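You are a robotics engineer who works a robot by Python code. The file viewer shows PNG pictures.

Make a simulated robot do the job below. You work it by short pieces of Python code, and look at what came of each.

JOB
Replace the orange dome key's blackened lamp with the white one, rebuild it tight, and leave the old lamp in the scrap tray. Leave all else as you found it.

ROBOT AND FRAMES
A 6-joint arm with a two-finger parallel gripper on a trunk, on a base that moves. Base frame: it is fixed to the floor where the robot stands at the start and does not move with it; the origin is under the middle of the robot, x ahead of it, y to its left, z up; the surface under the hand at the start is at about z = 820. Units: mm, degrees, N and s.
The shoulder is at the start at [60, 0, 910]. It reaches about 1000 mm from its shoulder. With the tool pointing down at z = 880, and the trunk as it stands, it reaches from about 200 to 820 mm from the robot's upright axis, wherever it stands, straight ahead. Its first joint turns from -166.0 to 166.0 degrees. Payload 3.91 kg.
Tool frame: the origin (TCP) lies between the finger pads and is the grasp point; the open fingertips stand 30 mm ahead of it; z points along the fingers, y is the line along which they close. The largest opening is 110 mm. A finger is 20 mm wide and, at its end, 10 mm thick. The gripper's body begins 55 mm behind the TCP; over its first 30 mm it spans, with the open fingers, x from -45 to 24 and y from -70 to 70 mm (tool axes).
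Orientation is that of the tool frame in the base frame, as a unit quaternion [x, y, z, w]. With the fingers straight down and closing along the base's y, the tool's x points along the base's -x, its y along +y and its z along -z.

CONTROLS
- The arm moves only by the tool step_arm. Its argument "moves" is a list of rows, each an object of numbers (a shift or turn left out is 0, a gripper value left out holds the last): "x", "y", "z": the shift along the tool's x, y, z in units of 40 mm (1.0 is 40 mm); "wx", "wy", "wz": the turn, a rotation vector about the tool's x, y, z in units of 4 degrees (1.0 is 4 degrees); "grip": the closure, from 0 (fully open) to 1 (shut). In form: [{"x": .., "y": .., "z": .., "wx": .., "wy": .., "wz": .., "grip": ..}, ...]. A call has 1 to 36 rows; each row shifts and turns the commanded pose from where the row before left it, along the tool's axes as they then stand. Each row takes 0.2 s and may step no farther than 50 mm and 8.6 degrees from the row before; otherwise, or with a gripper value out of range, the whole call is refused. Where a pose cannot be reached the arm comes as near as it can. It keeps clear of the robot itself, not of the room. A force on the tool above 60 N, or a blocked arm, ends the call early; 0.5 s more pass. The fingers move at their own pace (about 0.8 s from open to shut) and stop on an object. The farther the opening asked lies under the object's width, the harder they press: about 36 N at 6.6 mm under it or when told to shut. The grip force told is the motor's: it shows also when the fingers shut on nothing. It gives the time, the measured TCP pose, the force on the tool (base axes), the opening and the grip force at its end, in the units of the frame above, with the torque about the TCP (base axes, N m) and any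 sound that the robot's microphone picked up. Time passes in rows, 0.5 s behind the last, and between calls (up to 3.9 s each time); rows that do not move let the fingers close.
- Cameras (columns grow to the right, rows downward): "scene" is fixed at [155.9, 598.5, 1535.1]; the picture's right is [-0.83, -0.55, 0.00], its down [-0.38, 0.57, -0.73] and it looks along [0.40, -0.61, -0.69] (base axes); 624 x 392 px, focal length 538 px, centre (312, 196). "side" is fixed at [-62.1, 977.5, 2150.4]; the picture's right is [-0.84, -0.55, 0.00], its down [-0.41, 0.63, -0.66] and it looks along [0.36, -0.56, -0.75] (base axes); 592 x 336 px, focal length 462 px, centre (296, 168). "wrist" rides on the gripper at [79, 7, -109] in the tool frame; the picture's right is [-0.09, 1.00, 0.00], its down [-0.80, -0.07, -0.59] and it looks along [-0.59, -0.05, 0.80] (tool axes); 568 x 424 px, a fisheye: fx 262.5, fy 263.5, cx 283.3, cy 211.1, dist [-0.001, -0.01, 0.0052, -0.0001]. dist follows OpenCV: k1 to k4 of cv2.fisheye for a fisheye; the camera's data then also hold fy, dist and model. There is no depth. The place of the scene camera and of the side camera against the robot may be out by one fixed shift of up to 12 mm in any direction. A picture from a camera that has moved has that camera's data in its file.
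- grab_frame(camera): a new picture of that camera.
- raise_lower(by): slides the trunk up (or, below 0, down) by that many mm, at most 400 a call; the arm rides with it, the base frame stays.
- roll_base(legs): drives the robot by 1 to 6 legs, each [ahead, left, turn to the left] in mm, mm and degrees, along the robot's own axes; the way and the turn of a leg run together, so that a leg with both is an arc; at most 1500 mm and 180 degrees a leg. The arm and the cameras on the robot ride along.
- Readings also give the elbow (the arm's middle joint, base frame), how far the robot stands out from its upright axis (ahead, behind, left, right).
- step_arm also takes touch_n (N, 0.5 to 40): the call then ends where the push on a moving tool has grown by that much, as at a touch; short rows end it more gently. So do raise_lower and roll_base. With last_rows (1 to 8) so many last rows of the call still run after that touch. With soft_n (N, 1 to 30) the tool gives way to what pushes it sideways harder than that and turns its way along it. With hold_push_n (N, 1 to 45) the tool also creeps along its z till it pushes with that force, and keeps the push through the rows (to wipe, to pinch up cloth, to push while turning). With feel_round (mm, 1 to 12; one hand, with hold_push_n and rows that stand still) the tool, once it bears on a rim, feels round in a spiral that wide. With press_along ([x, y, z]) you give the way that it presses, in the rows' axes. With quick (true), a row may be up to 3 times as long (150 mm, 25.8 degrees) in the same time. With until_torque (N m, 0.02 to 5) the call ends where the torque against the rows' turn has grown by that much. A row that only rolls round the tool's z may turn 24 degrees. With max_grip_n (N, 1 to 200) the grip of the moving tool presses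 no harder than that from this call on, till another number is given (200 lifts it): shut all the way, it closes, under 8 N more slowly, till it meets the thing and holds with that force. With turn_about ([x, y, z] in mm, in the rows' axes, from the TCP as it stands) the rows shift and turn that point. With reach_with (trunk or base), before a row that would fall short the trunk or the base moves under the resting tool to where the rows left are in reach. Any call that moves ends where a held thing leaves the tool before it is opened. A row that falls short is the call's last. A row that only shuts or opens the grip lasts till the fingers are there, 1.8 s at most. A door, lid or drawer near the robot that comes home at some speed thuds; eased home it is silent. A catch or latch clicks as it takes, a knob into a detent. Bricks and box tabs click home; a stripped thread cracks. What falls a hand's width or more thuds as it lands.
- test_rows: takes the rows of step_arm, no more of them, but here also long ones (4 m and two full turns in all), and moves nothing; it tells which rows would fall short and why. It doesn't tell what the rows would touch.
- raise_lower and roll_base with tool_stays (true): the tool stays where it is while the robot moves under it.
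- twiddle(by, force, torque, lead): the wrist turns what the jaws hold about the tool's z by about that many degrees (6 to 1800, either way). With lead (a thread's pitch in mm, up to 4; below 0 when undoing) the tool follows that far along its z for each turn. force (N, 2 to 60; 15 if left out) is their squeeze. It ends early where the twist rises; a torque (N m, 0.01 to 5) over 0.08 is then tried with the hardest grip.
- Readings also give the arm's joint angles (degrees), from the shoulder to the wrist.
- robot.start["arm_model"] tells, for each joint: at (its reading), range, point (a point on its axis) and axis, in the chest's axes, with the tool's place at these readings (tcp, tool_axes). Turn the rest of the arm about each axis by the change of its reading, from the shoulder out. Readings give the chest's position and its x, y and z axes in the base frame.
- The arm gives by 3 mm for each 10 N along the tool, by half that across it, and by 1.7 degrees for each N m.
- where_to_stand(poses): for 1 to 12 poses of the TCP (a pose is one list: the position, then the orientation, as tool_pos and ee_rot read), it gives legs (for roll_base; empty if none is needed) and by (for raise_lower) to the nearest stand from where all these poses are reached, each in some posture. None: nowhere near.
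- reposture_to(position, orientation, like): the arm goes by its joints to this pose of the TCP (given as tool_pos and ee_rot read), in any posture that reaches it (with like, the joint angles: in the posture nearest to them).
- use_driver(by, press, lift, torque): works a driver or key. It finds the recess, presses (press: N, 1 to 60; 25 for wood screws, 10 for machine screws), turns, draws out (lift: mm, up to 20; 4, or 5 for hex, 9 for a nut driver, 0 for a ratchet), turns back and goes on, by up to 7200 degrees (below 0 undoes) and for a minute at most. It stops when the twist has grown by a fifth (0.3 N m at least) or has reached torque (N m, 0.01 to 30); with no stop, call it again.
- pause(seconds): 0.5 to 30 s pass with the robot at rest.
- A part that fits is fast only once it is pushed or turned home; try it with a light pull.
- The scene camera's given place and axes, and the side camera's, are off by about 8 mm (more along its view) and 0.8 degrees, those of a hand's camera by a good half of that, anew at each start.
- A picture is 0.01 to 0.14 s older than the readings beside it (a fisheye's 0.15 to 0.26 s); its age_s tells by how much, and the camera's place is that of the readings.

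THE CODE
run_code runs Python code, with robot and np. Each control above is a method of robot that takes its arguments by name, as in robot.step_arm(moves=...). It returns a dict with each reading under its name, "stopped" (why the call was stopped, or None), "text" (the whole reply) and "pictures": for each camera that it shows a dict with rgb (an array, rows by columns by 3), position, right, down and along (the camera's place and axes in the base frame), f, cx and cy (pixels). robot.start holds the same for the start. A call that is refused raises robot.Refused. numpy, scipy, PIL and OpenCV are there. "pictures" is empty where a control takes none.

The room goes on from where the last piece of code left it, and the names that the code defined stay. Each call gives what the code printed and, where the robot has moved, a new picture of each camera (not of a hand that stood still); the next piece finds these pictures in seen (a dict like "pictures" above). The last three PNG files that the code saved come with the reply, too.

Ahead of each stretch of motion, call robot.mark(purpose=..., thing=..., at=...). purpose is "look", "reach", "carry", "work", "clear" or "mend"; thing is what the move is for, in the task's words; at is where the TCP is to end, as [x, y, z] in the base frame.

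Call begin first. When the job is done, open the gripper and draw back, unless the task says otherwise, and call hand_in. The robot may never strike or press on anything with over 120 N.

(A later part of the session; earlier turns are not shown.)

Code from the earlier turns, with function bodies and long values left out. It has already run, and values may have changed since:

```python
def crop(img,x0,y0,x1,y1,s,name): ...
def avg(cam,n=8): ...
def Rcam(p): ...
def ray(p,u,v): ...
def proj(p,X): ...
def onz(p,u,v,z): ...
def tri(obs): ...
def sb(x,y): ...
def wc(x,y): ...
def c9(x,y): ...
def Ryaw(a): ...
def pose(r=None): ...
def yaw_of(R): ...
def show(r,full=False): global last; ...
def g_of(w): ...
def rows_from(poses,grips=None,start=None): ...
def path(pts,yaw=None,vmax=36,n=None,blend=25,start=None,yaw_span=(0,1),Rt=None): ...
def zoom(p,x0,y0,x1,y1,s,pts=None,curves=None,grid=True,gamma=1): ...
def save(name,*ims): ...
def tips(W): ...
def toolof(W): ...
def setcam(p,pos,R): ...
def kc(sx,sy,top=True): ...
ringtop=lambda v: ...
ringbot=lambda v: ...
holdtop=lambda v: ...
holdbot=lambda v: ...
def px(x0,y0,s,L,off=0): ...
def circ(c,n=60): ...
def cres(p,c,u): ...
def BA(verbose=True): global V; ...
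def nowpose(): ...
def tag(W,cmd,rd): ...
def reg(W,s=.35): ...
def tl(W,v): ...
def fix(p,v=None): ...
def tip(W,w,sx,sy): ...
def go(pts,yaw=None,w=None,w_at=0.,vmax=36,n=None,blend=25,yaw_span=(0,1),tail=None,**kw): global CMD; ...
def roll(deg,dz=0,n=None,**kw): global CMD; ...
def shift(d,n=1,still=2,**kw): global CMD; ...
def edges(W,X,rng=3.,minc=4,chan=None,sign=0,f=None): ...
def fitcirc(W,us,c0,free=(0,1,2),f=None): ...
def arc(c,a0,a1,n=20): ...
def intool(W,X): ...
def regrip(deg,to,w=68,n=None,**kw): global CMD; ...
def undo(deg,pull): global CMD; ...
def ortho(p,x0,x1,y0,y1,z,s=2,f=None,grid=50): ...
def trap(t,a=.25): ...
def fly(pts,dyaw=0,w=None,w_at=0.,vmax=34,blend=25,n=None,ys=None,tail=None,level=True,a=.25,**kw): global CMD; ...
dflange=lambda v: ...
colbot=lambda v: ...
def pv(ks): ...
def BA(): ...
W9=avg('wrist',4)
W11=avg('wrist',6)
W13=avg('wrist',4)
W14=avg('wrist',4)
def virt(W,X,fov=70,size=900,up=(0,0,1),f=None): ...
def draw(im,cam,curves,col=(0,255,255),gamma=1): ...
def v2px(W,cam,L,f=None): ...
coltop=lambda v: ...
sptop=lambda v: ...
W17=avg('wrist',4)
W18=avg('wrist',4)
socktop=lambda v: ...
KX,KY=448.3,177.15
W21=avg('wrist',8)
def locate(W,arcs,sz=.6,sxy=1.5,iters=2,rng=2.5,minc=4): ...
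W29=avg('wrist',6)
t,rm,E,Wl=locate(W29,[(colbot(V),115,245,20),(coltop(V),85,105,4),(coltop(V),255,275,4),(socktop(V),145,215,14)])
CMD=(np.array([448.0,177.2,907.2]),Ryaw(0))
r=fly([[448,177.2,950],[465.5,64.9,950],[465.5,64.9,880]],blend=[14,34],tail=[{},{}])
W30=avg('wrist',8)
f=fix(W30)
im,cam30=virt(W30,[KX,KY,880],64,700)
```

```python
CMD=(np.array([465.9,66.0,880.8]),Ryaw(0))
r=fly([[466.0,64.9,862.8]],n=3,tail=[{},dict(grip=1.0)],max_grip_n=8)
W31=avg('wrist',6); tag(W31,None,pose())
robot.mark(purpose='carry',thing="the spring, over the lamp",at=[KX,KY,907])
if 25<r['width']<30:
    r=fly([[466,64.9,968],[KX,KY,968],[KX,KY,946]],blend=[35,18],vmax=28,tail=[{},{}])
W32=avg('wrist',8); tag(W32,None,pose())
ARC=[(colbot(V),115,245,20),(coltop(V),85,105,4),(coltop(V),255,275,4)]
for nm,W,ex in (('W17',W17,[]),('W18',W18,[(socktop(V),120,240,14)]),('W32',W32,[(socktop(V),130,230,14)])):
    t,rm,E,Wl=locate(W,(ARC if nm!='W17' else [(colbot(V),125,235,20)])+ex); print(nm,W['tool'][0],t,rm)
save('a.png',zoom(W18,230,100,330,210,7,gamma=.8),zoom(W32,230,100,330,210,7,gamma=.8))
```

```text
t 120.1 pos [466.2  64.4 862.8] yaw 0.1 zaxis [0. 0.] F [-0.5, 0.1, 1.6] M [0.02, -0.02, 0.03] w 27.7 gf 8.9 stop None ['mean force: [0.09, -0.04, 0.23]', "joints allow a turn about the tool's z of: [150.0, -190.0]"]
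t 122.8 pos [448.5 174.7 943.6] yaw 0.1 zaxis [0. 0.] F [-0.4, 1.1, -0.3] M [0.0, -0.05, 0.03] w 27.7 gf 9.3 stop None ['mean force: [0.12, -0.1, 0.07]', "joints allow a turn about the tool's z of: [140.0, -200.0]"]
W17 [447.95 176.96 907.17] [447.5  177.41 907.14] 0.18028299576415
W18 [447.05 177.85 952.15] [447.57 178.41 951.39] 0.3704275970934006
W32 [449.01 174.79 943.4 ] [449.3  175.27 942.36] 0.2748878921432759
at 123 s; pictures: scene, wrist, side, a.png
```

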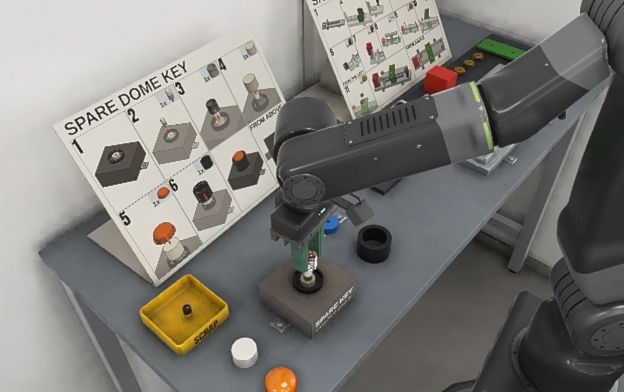

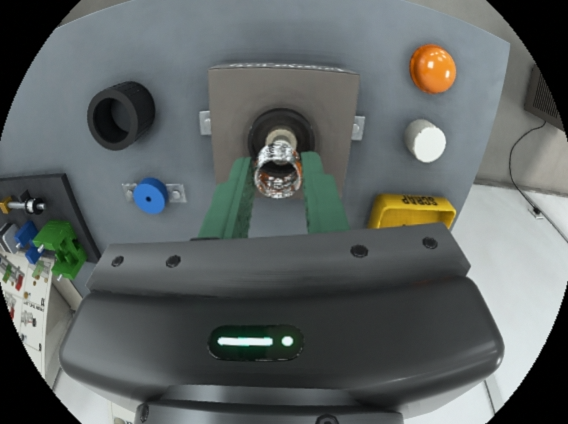

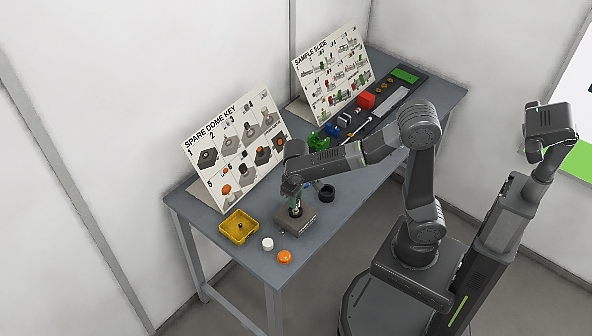

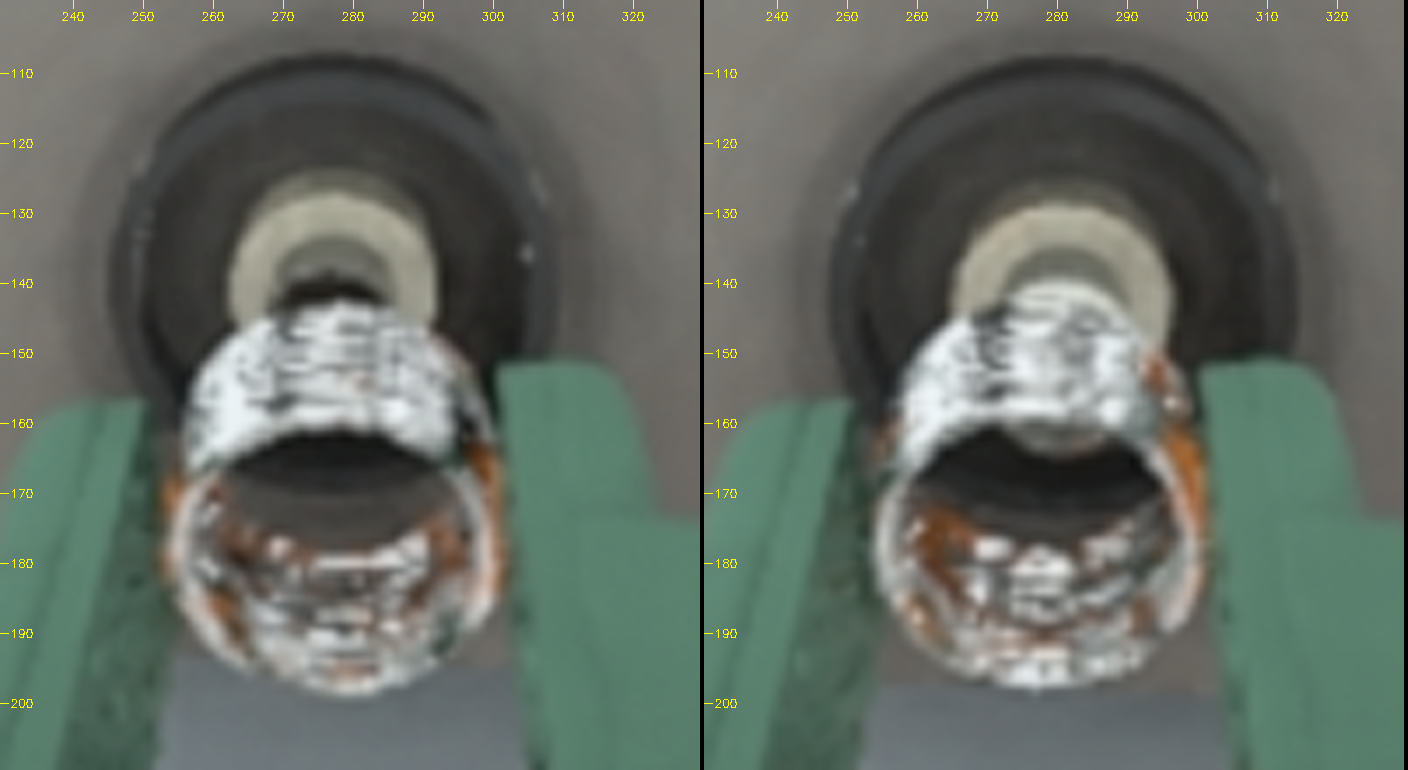

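```python
CMD=(np.array([449.0,175.2,943.0]),Ryaw(0))
r=fly([[447.9,177.2,936],[447.9,177.2,919]],blend=3,n=5,tail=[{}])
W33=avg('wrist',8); tag(W33,None,pose())
t,rm,E,Wl=locate(W33,[(colbot(V),125,235,20)]); print(W33['tool'][0],t,rm)
t,rm,E,Wl=locate(W33,ARC); print(t,rm)
save('a.png',zoom(W17,230,100,330,210,7,gamma=.8),zoom(W33,230,100,330,210,7,gamma=.8,pts=[u for c,e in E for u in e]))
```

```text
t 124.3 pos [446.7 177.9 921.8] yaw 0.1 zaxis [0. 0.] F [0.0, 0.3, -0.1] M [-0.03, -0.01, 0.04] w 27.7 gf 9.3 stop None ["joints allow a turn about the tool's z of: [130.0, -200.0]"]
[446.64 178.22 921.8 ] [447.84 178.17 921.83] 0.07958528425893553
[447.86 178.13 921.79] 0.17452743685039615
at 124 s; pictures: scene, wrist, side, a.png
```

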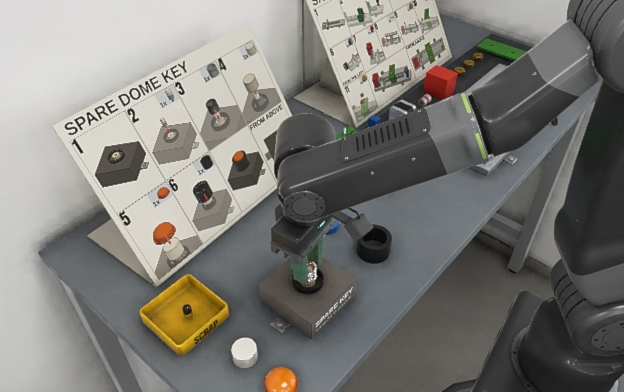

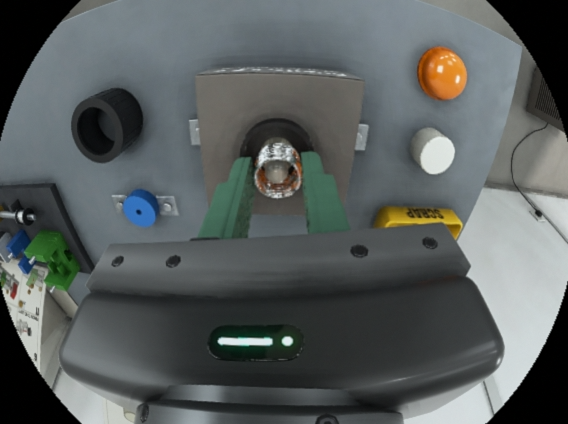

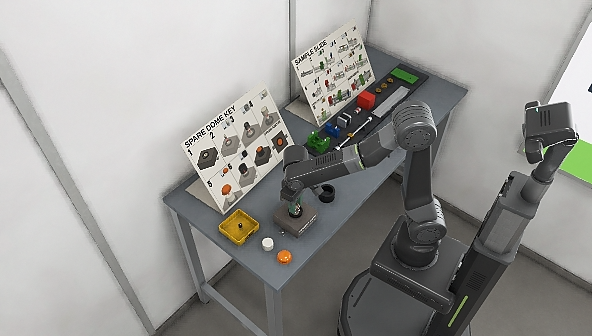

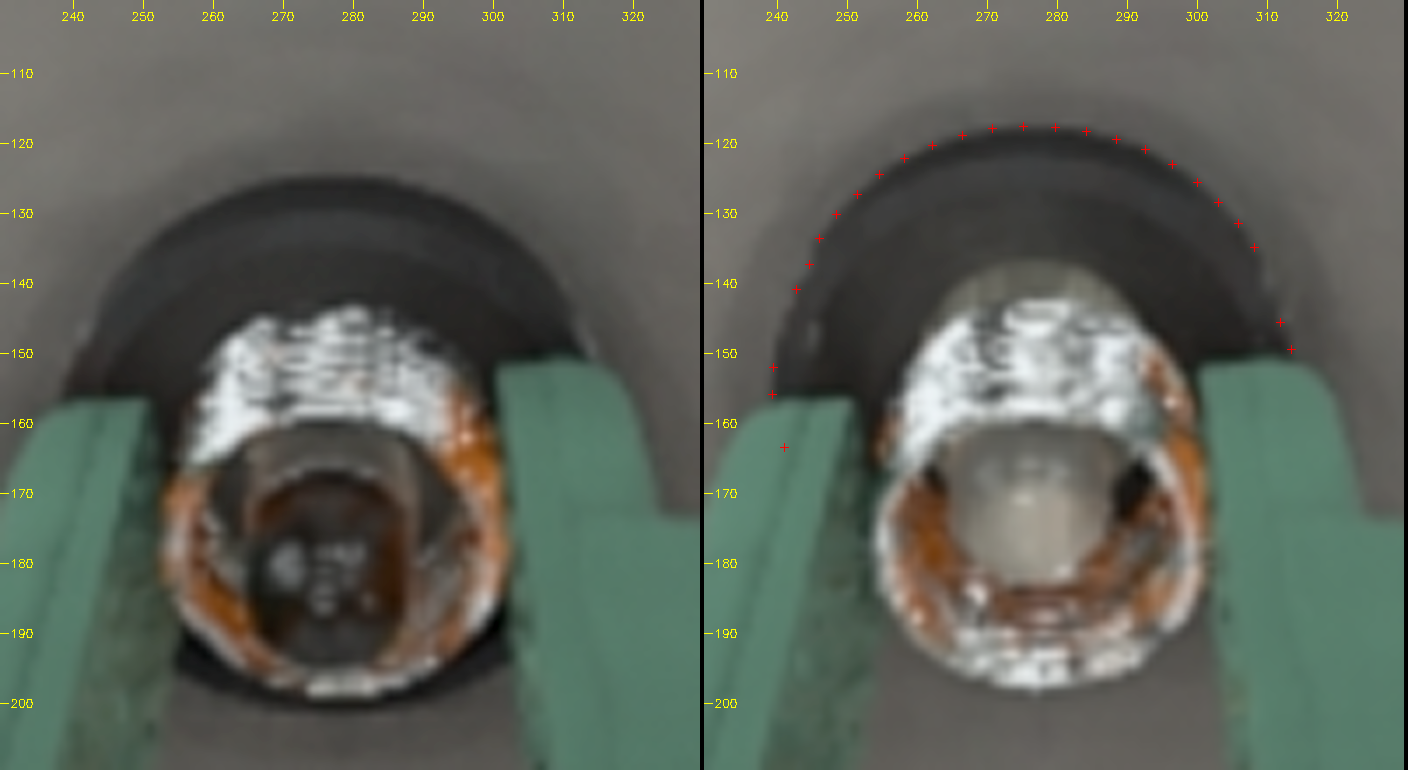

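```python
t=CMD[1].T@np.array([-.1,-.7,-2.5])/40
r=robot.step_arm(moves=[dict(x=t[0],y=t[1],z=t[2])]+[dict(z=2.5/40)]*6,touch_n=2.5); show(r)
W34=avg('wrist',8); tag(W34,None,pose())
t,rm,E,Wl=locate(W34,[(colbot(V),125,235,20)]); print(W34['tool'][0],t,rm)
save('a.png',zoom(W17,230,100,330,210,7,gamma=.8),zoom(W34,230,100,330,210,7,gamma=.8))
```

```text
t 126.3 pos [448.  177.7 907.4] yaw 0.1 zaxis [ 0.   -0.11] F [0.4, 0.0, 0.5] M [-0.04, -0.03, -0.03] w 27.7 gf 8.7 stop stopped in row 7: the force on the tool changed by as much as was asked; the commanded pose now lies on the row's line, as far along as the tool got ["joints allow a turn about the tool's z of: [140.0, -200.0]", "stopped in row 7: the force on the tool changed by as much as was asked; the commanded pose now lies on the row's line, as far along as the tool got"]
[447.58 177.88 907.34] [447.23 177.84 907.3 ] 0.10887953435626979
at 126 s; pictures: scene, wrist, side, a.png
```

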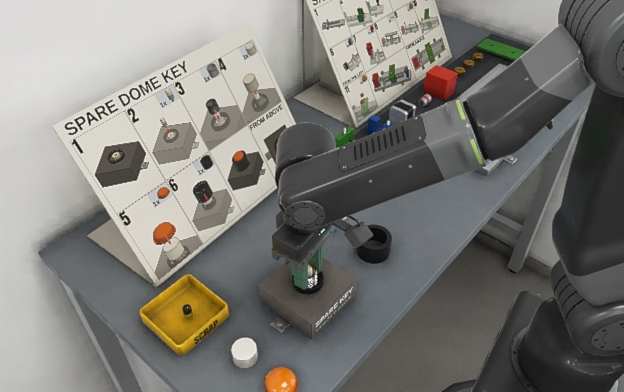

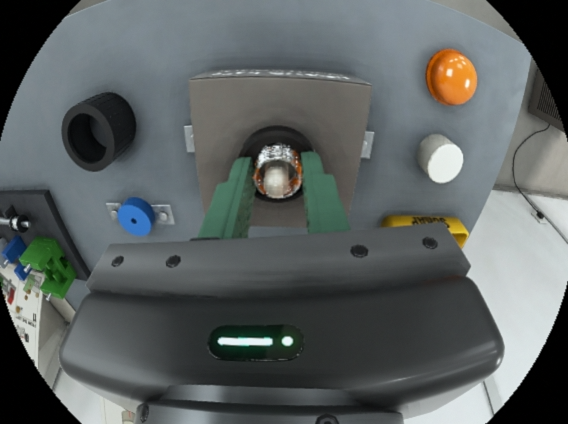

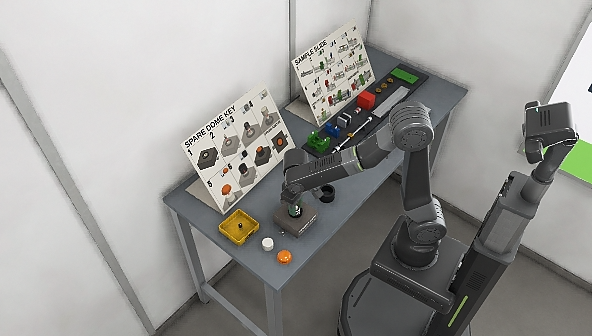

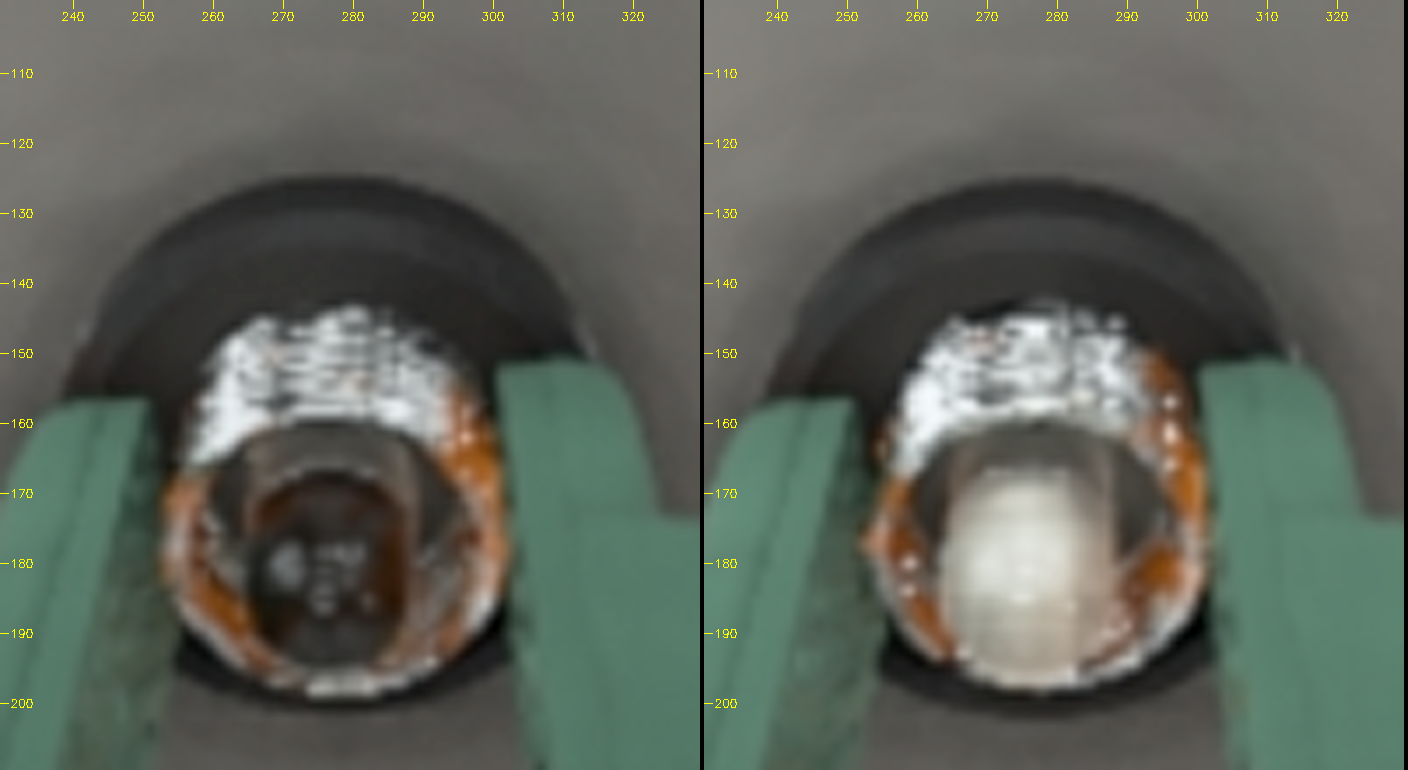

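```python
CMD=(np.array([447.6,177.6,907.2]),Ryaw(0))
robot.mark(purpose='clear',thing="the spring",at=[447.6,177.6,940])
r=robot.step_arm(moves=[dict(grip=g_of(47))]); show(r)
robot.mark(purpose='reach',thing="the pale plunger",at=[467.5,315.6,880])
r=fly([[447.6,177.6,950],[467.5,315.6,950],[467.5,315.6,880]],blend=[14,34],tail=[{},{}])
W35=avg('wrist',8); tag(W35,None,pose())
f=fix(W35)
im,cam=virt(W35,[KX,KY,880],64,700)
e=edges(W35,arc((467.5,315.6,843.5,18.4),-80,80,20),rng=4,minc=10); print(fitcirc(W35,e,(467.5,315.6,843.5,18.4),(0,1)),W35['tool'][0])
save('a.png',zoom(W35,230,110,330,210,7,curves=[proj(f,circ((467.5,315.6,843.5,18.4))),proj(f,circ((467.5,315.6,820.3,18.4)))],pts=e,gamma=.9),draw(im,cam,[circ(colbot(V)),circ(coltop(V)),circ(sptop(V))],gamma=.8))
```

```text
t 127.1 pos [447.6 177.8 906.9] yaw 0.0 zaxis [-0.11 -0.23] F [-0.1, -0.2, -0.2] M [-0.02, 0.01, 0.0] w 46.7 gf 0.0 stop None ['mean force: [0.18, -0.63, 0.29]', "joints allow a turn about the tool's z of: [140.0, -200.0]"]
t 130.2 pos [468.3 315.4 878.3] yaw 0.0 zaxis [-0.11 -0.23] F [-0.2, 0.3, 0.8] M [-0.01, 0.01, -0.03] w 46.7 gf 0.0 stop None ['mean force: [0.28, 0.04, -0.17]', "joints allow a turn about the tool's z of: [120.0, -210.0]"]
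(array([467.2 , 317.08, 843.5 ,  18.4 ]), np.float64(0.4123232852730868)) [467.77 315.29 878.48]
at 130 s; pictures: scene, wrist, side, a.png
```

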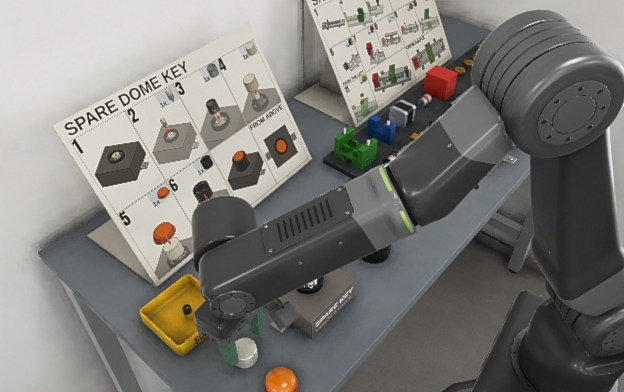

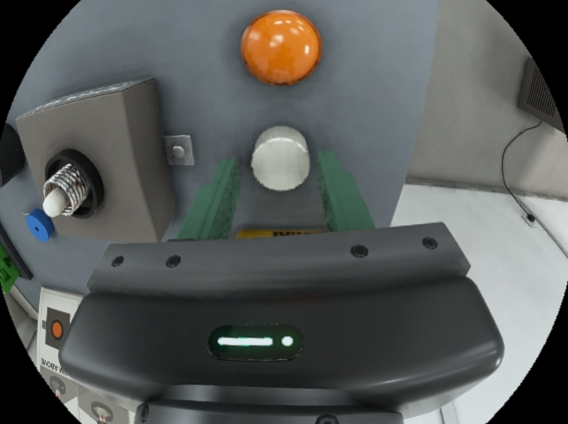

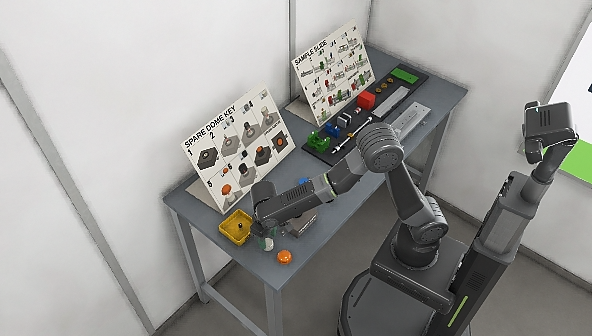

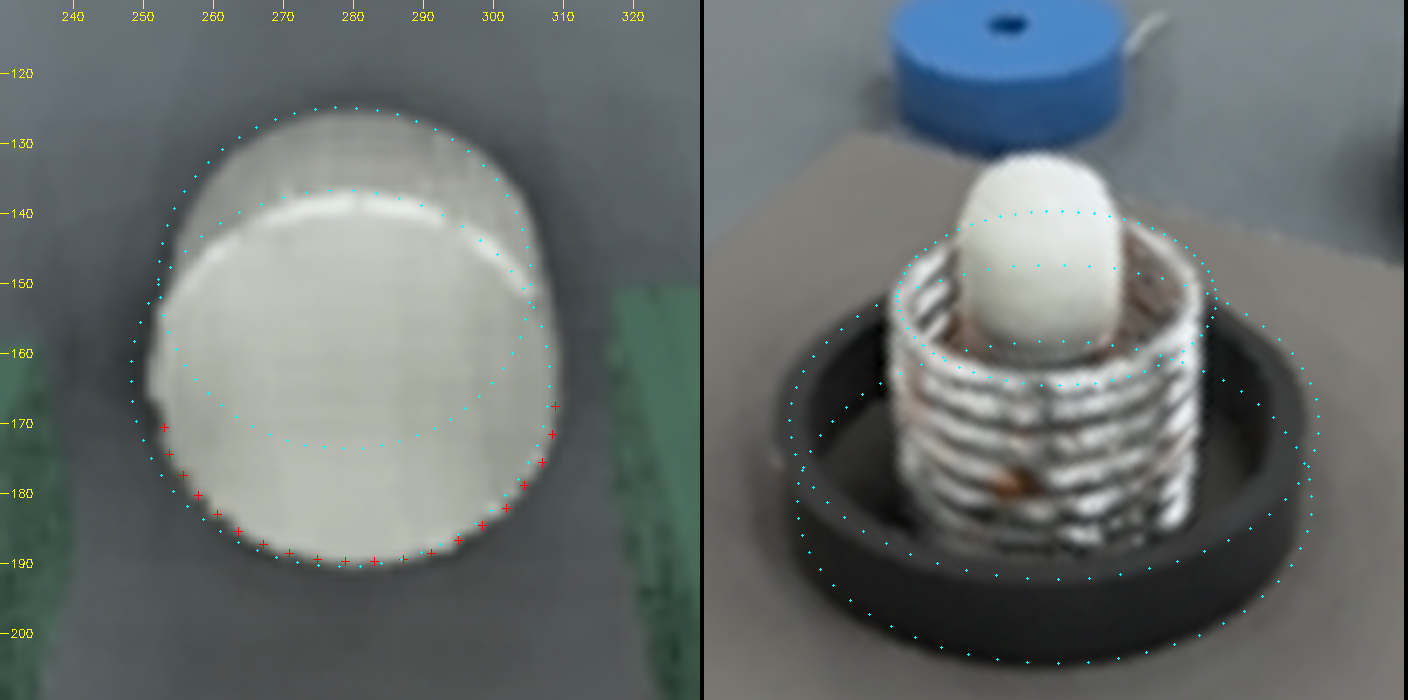

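```python
CMD=(np.array([467.8,315.3,878.6]),Ryaw(0))
r=fly([[467.5,316.6,856.2]],n=4,tail=[{},dict(grip=1.0)],max_grip_n=12)
W36=avg('wrist',6); tag(W36,None,pose())
robot.mark(purpose='carry',thing="the pale plunger, onto the spring",at=[KX,KY,916])
if 33<r['width']<40:
    r=fly([[467.5,316.6,962],[KX,KY,962],[KX,KY,930]],blend=[38,18],vmax=28,tail=[{},{}])
W37=avg('wrist',8); tag(W37,None,pose())
for nm,W in (('W13',W13),('W14',W14),('W37',W37)):
    t,rm,E,Wl=locate(W,[(colbot(V),125,235,20)]); print(nm,W['tool'][0],t,rm)
save('a.png',zoom(W13,230,100,330,220,7,gamma=.8),zoom(W37,230,100,330,220,7,gamma=.8))
```

```text
t 132.6 pos [467.  316.5 857.7] yaw 0.1 zaxis [ 0.23 -0.11] F [0.3, 0.3, 3.7] M [0.06, -0.04, -0.02] w 36.0 gf 10.6 stop None ['mean force: [0.12, 0.02, 0.51]', "joints allow a turn about the tool's z of: [120.0, -210.0]"]
t 135.5 pos [448.5 175.  932.4] yaw 0.1 zaxis [ 0.11 -0.11] F [0.3, -0.8, -0.4] M [0.0, 0.0, -0.02] w 36.0 gf 10.3 stop None ['mean force: [0.02, 0.32, -0.66]', "joints allow a turn about the tool's z of: [140.0, -200.0]"]
W13 [448.46 176.06 916.28] [448.63 176.24 916.26] 0.07331871151483517
W14 [447.86 177.12 952.  ] [447.86 177.35 951.98] 0.13322718575041625
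W37 [448.   174.84 931.98] [448.14 174.97 931.94] 0.12475173173161336
at 136 s; pictures: scene, wrist, side, a.png
```

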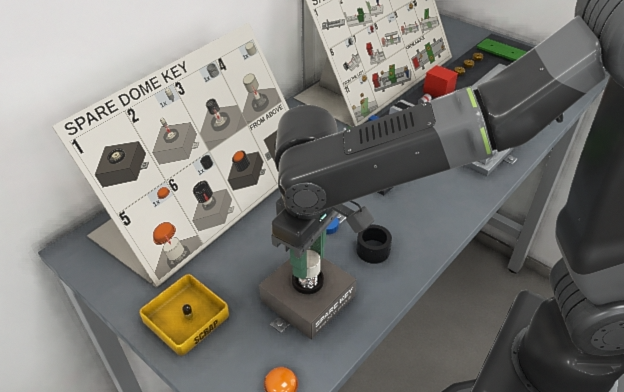

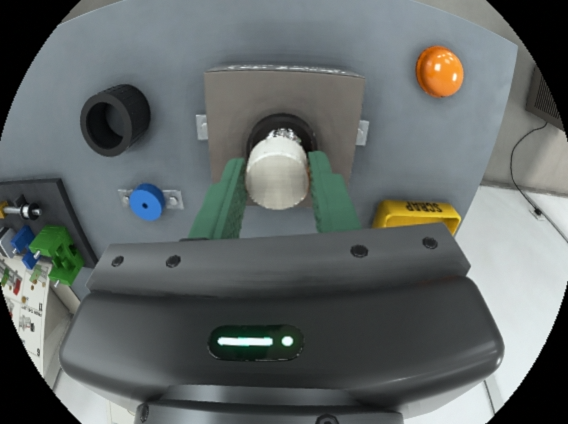

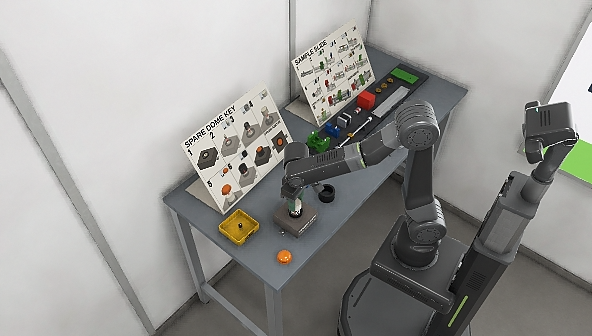

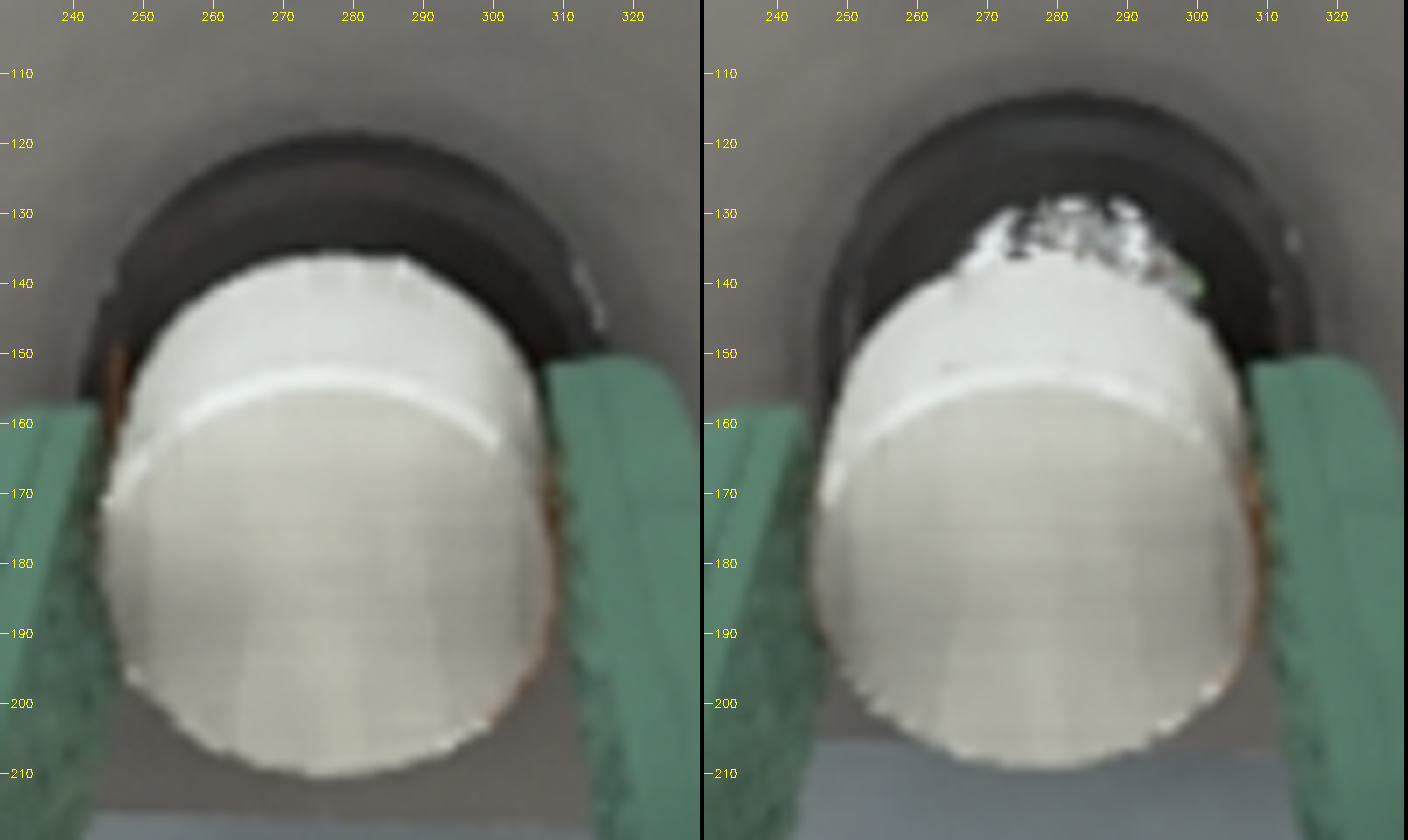

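```python
t=CMD[1].T@np.array([.2,2.0,-4])/40
r=robot.step_arm(moves=[dict(x=t[0],y=t[1],z=t[2])]+[dict(z=2.5/40)]*6,touch_n=2); show(r)
W38=avg('wrist',8); tag(W38,None,pose()); S=avg('scene',6)
t,rm,E,Wl=locate(W38,[(colbot(V),125,235,20)]); print(W38['tool'][0],t,rm)
save('a.png',zoom(W13,230,100,330,220,7,gamma=.8),zoom(W38,230,100,330,220,7,gamma=.8))
```

```text
t 137.3 pos [448.4 178.  918. ] yaw 0.1 zaxis [ 0.23 -0.11] F [-0.2, -0.4, -0.4] M [-0.02, -0.01, -0.03] w 36.0 gf 11.0 stop stopped in row 6: the force on the tool changed by as much as was asked; the commanded pose now lies on the row's line, as far along as the tool got ["joints allow a turn about the tool's z of: [140.0, -200.0]", "stopped in row 6: the force on the tool changed by as much as was asked; the commanded pose now lies on the row's line, as far along as the tool got"]
[448.09 177.75 918.39] [447.51 178.65 918.4 ] 0.20160601542862897
at 137 s; pictures: scene, wrist, side, a.png
```

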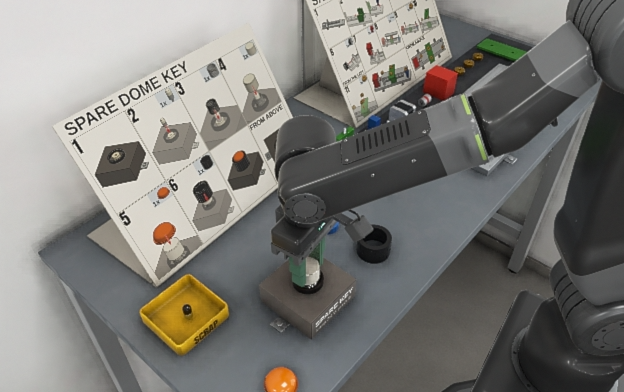

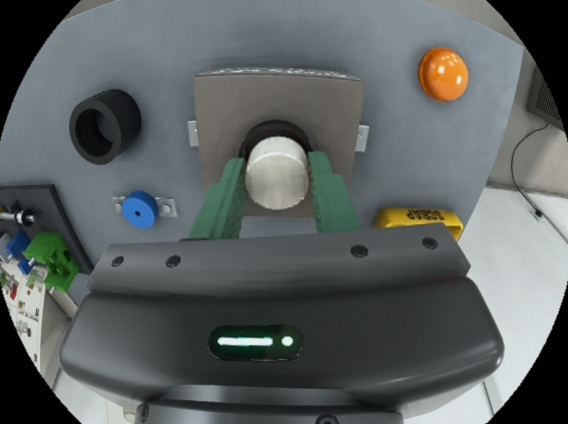

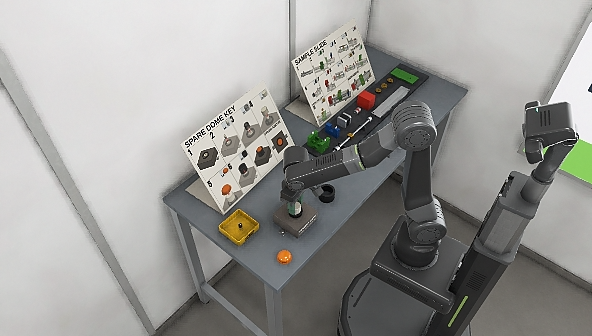

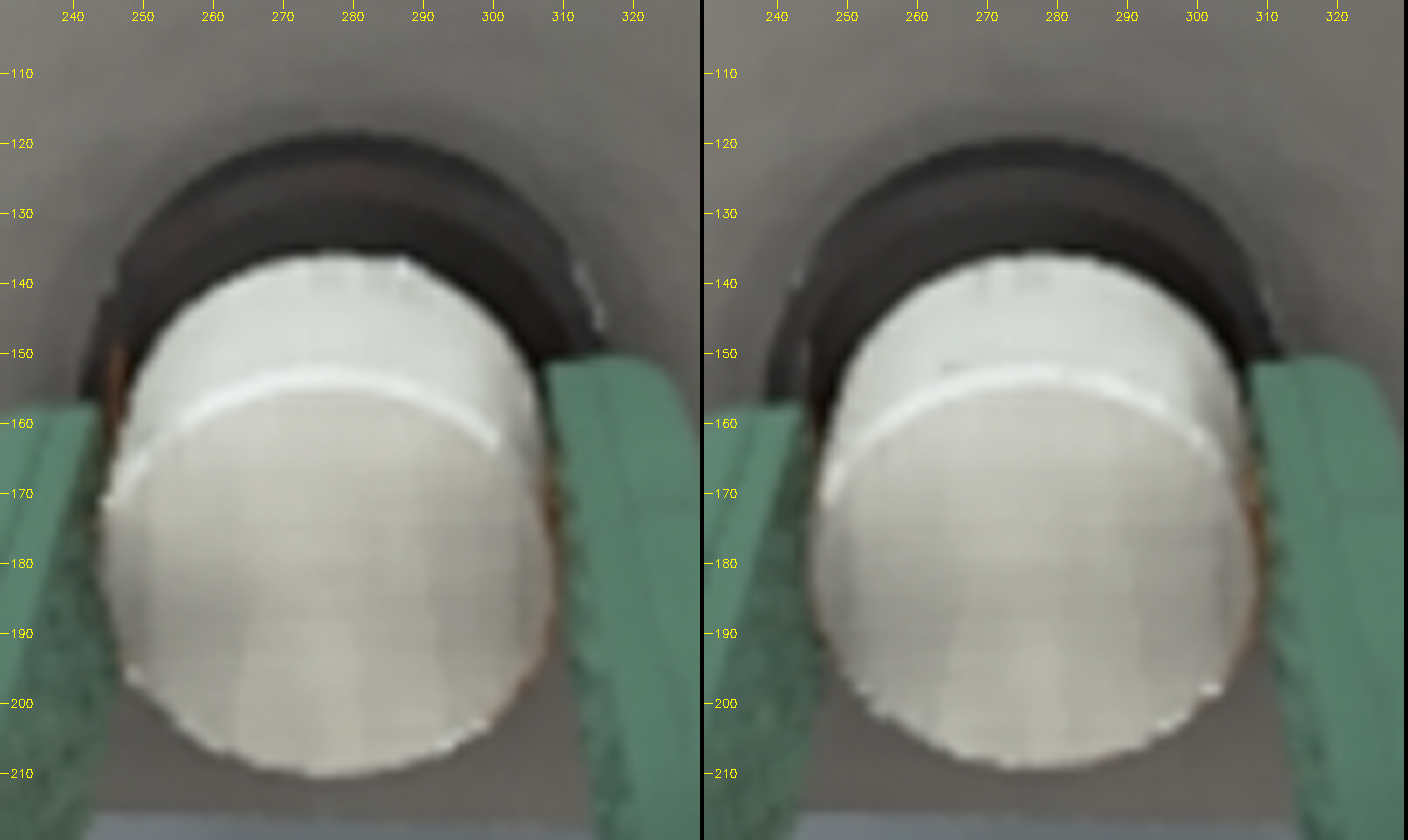

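```python
CMD=(np.array([447.8,178.4,918.2]),Ryaw(0))
r=shift([.4,-1.1,0],n=1,still=1)
W39=avg('wrist',6); tag(W39,None,pose())
t,rm,E,Wl=locate(W39,[(colbot(V),125,235,20)]); print(W39['tool'][0],t,rm)
robot.mark(purpose='clear',thing="the pale plunger",at=[448.2,177.3,945])
r=robot.step_arm(moves=[dict(grip=g_of(60))]); show(r)
robot.mark(purpose='reach',thing="the orange dome",at=[394.7,325.8,872])
r=fly([[448.2,177.3,952],[394.7,325.8,952],[394.7,325.8,872]],blend=[14,34],tail=[{},{}])
W40=avg('wrist',8); tag(W40,None,pose())
f=fix(W40); c=(394.7,325.8,820.3,24.9)
e=edges(W40,arc(c,95,265,24),rng=4,minc=10); print(fitcirc(W40,e,c,(0,1)),W40['tool'][0])
for W in (W9,W11):
    p_,R_=W['tool']; c2=(p_[0],p_[1],p_[2]-28,24.9); e2=edges(W,arc(c2,120,240,20),rng=4,minc=10); print(fitcirc(W,e2,c2,(0,1))[0][:3]-p_)
save('a.png',zoom(W40,220,100,340,210,7,curves=[proj(f,circ(c))],pts=e,gamma=.9))
```

```text
t 137.7 pos [448.  178.3 918.8] yaw 0.1 zaxis [ 0.11 -0.11] F [0.4, -0.1, -0.4] M [0.0, -0.02, 0.0] w 36.0 gf 9.9 stop None ["joints allow a turn about the tool's z of: [140.0, -200.0]"]
[447.93 177.84 918.61] [447.81 177.98 918.54] 0.08951242837692526
t 138.5 pos [447.8 178.4 918.4] yaw 0.1 zaxis [ 0.11 -0.11] F [0.2, 0.2, -0.3] M [0.02, 0.02, 0.02] w 59.9 gf 0.0 stop None ['mean force: [-0.24, 0.04, -0.09]', "joints allow a turn about the tool's z of: [140.0, -200.0]"]
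t 141.0 pos [397.  327.6 873.5] yaw 0.1 zaxis [ 0.11 -0.11] F [-0.8, -0.6, 0.2] M [-0.01, 0.02, 0.04] w 59.9 gf 0.0 stop None ['mean force: [0.67, 0.11, -0.1]', "joints allow a turn about the tool's z of: [120.0, -220.0]"]
(array([398.79, 322.95, 820.3 ,  24.9 ]), np.float64(0.34685853097922453)) [396.5  327.14 873.04]
[  0.54  -0.15 -28.  ]
[  1.18  -0.03 -28.  ]
at 141 s; pictures: scene, wrist, side, a.png
```

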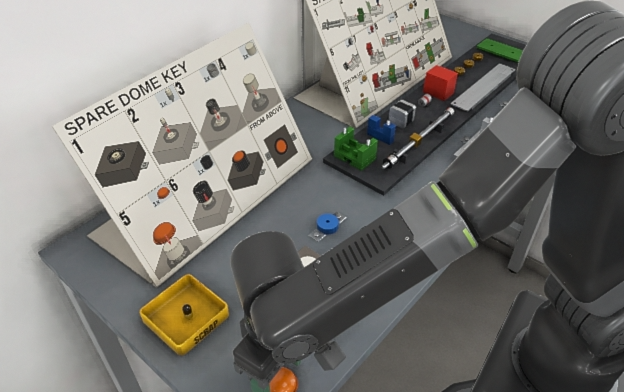

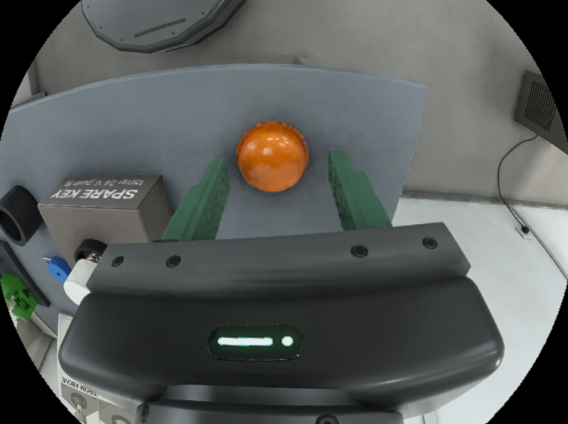

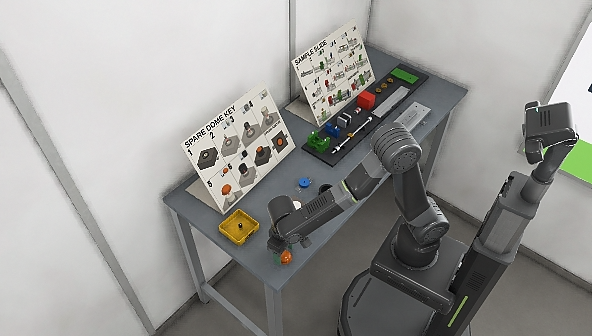

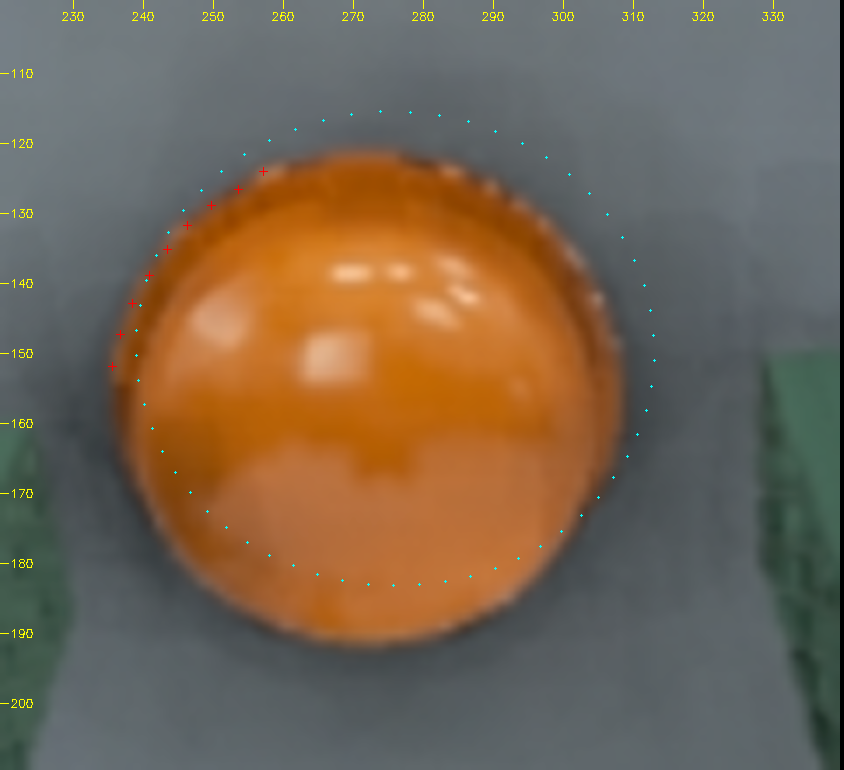

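```python
c=(398.8,323,820.3,24.9)
e=edges(W40,arc(c,95,265,24),rng=2.5,minc=10); cc,rm=fitcirc(W40,e,c,(0,1)); print(cc,rm,len(e))
CMD=(W40['tool'][0].copy(),Ryaw(0))
tx,ty=cc[0]-.6,cc[1]
r=fly([[tx,ty,856]],n=3)
r=shift([0,0,-8],n=4,still=0,touch_n=2)
W41=avg('wrist',6); tag(W41,None,pose())
save('a.png',zoom(W11,220,110,340,220,6,gamma=.9),zoom(W41,220,110,340,220,6,gamma=.9))
```

```text
[398.77 322.89 820.3   24.9 ] 0.7138247461551309 24
t 142.0 pos [397.3 321.6 856. ] yaw 0.1 zaxis [ 0.11 -0.23] F [0.4, -0.1, -1.0] M [-0.01, 0.02, 0.03] w 59.9 gf 0.0 stop None ["joints allow a turn about the tool's z of: [120.0, -220.0]"]
t 143.6 pos [397.3 321.2 849.9] yaw 0.1 zaxis [ 0.11 -0.11] F [0.6, 0.8, -0.1] M [0.01, -0.03, 0.01] w 59.9 gf 0.2 stop stopped in row 4: the force on the tool changed by as much as was asked; the commanded pose now lies on the row's line, as far along as the tool got ["joints allow a turn about the tool's z of: [120.0, -220.0]", "stopped in row 4: the force on the tool changed by as much as was asked; the commanded pose now lies on the row's line, as far along as the tool got"]
at 144 s; pictures: scene, wrist, side, a.png
```

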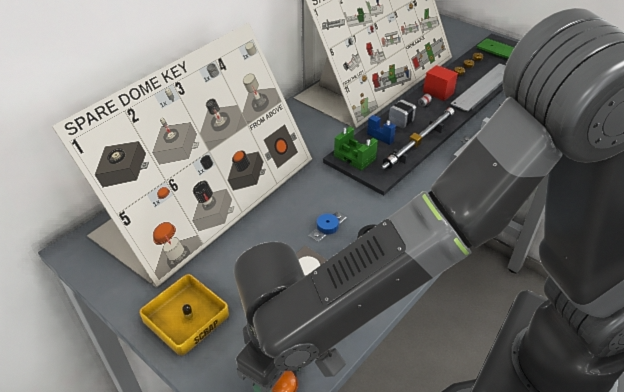

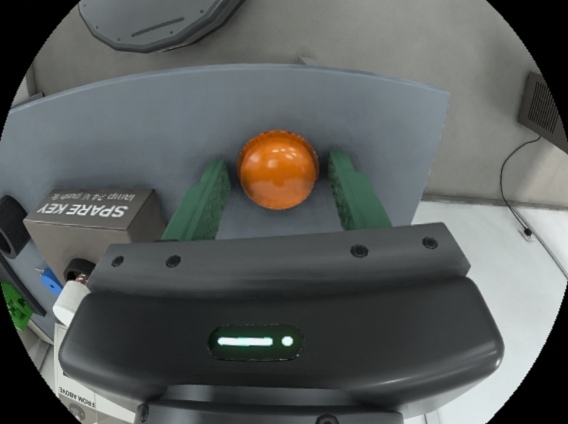

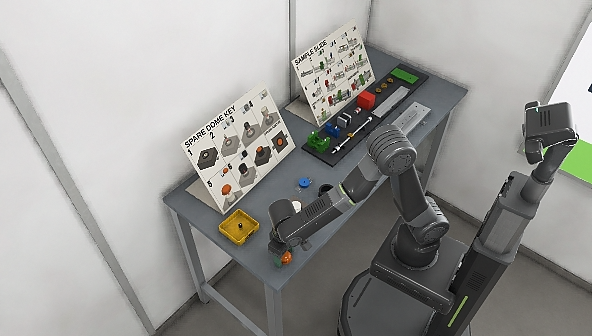

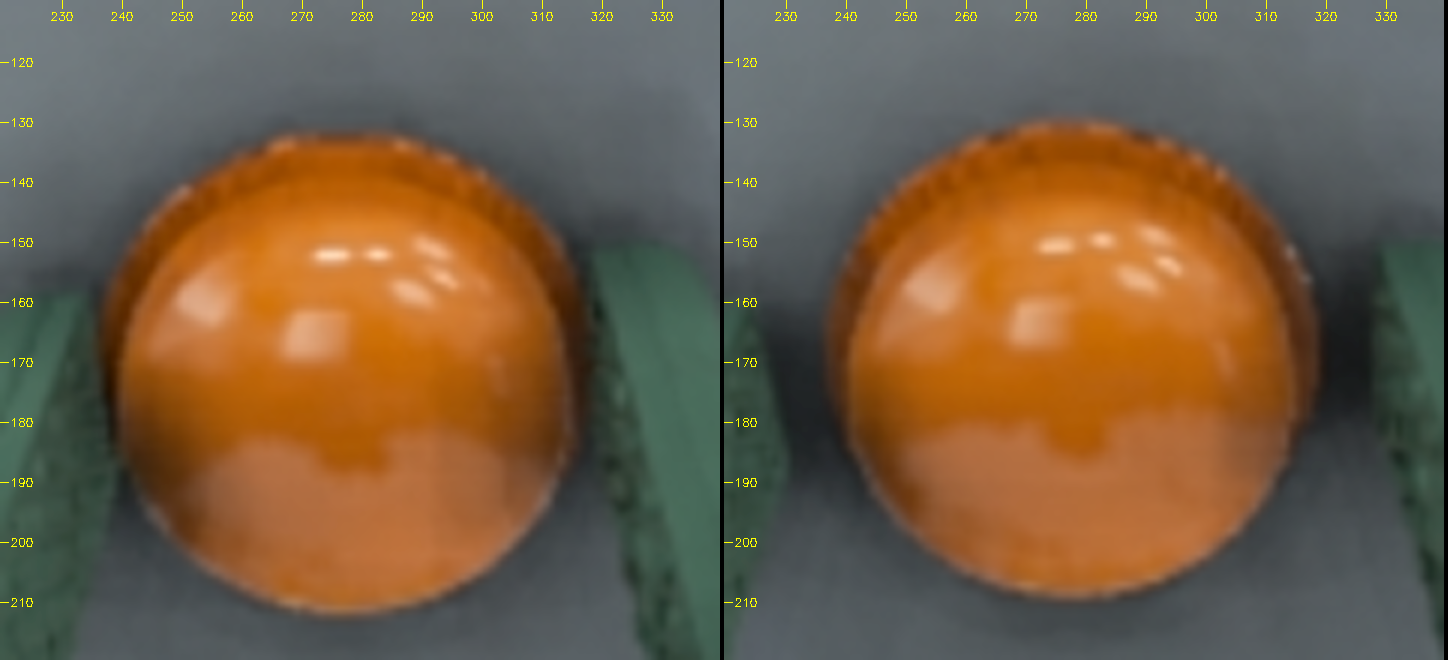

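```python
CMD=(np.array([397.4,321.4,849.9]),Ryaw(0))
r=robot.step_arm(moves=[dict(grip=1.0)],max_grip_n=12); show(r)
W42=avg('wrist',6); tag(W42,None,pose())
robot.mark(purpose='carry',thing="the orange dome, onto the plunger",at=[KX,KY,925])
if 45<r['width']<52:
    r=fly([[397.4,321.4,880]],n=4)
W43=avg('wrist',6); tag(W43,None,pose())
save('a.png',zoom(W42,220,110,340,220,6,gamma=.9),zoom(W43,220,110,340,220,6,gamma=.9))
```

```text
t 145.1 pos [397.7 323.3 850. ] yaw 0.1 zaxis [ 0.23 -0.11] F [-0.4, -0.3, 0.8] M [0.02, 0.02, -0.01] w 47.4 gf 9.9 stop None ['mean force: [0.28, 0.13, 0.75]', "joints allow a turn about the tool's z of: [120.0, -220.0]"]
t 146.2 pos [397.2 322.3 879.6] yaw 0.1 zaxis [ 0.23 -0.11] F [-0.5, 0.6, 0.1] M [0.01, -0.01, -0.01] w 47.4 gf 10.3 stop None ["joints allow a turn about the tool's z of: [120.0, -220.0]"]
at 146 s; pictures: scene, wrist, side, a.png
```

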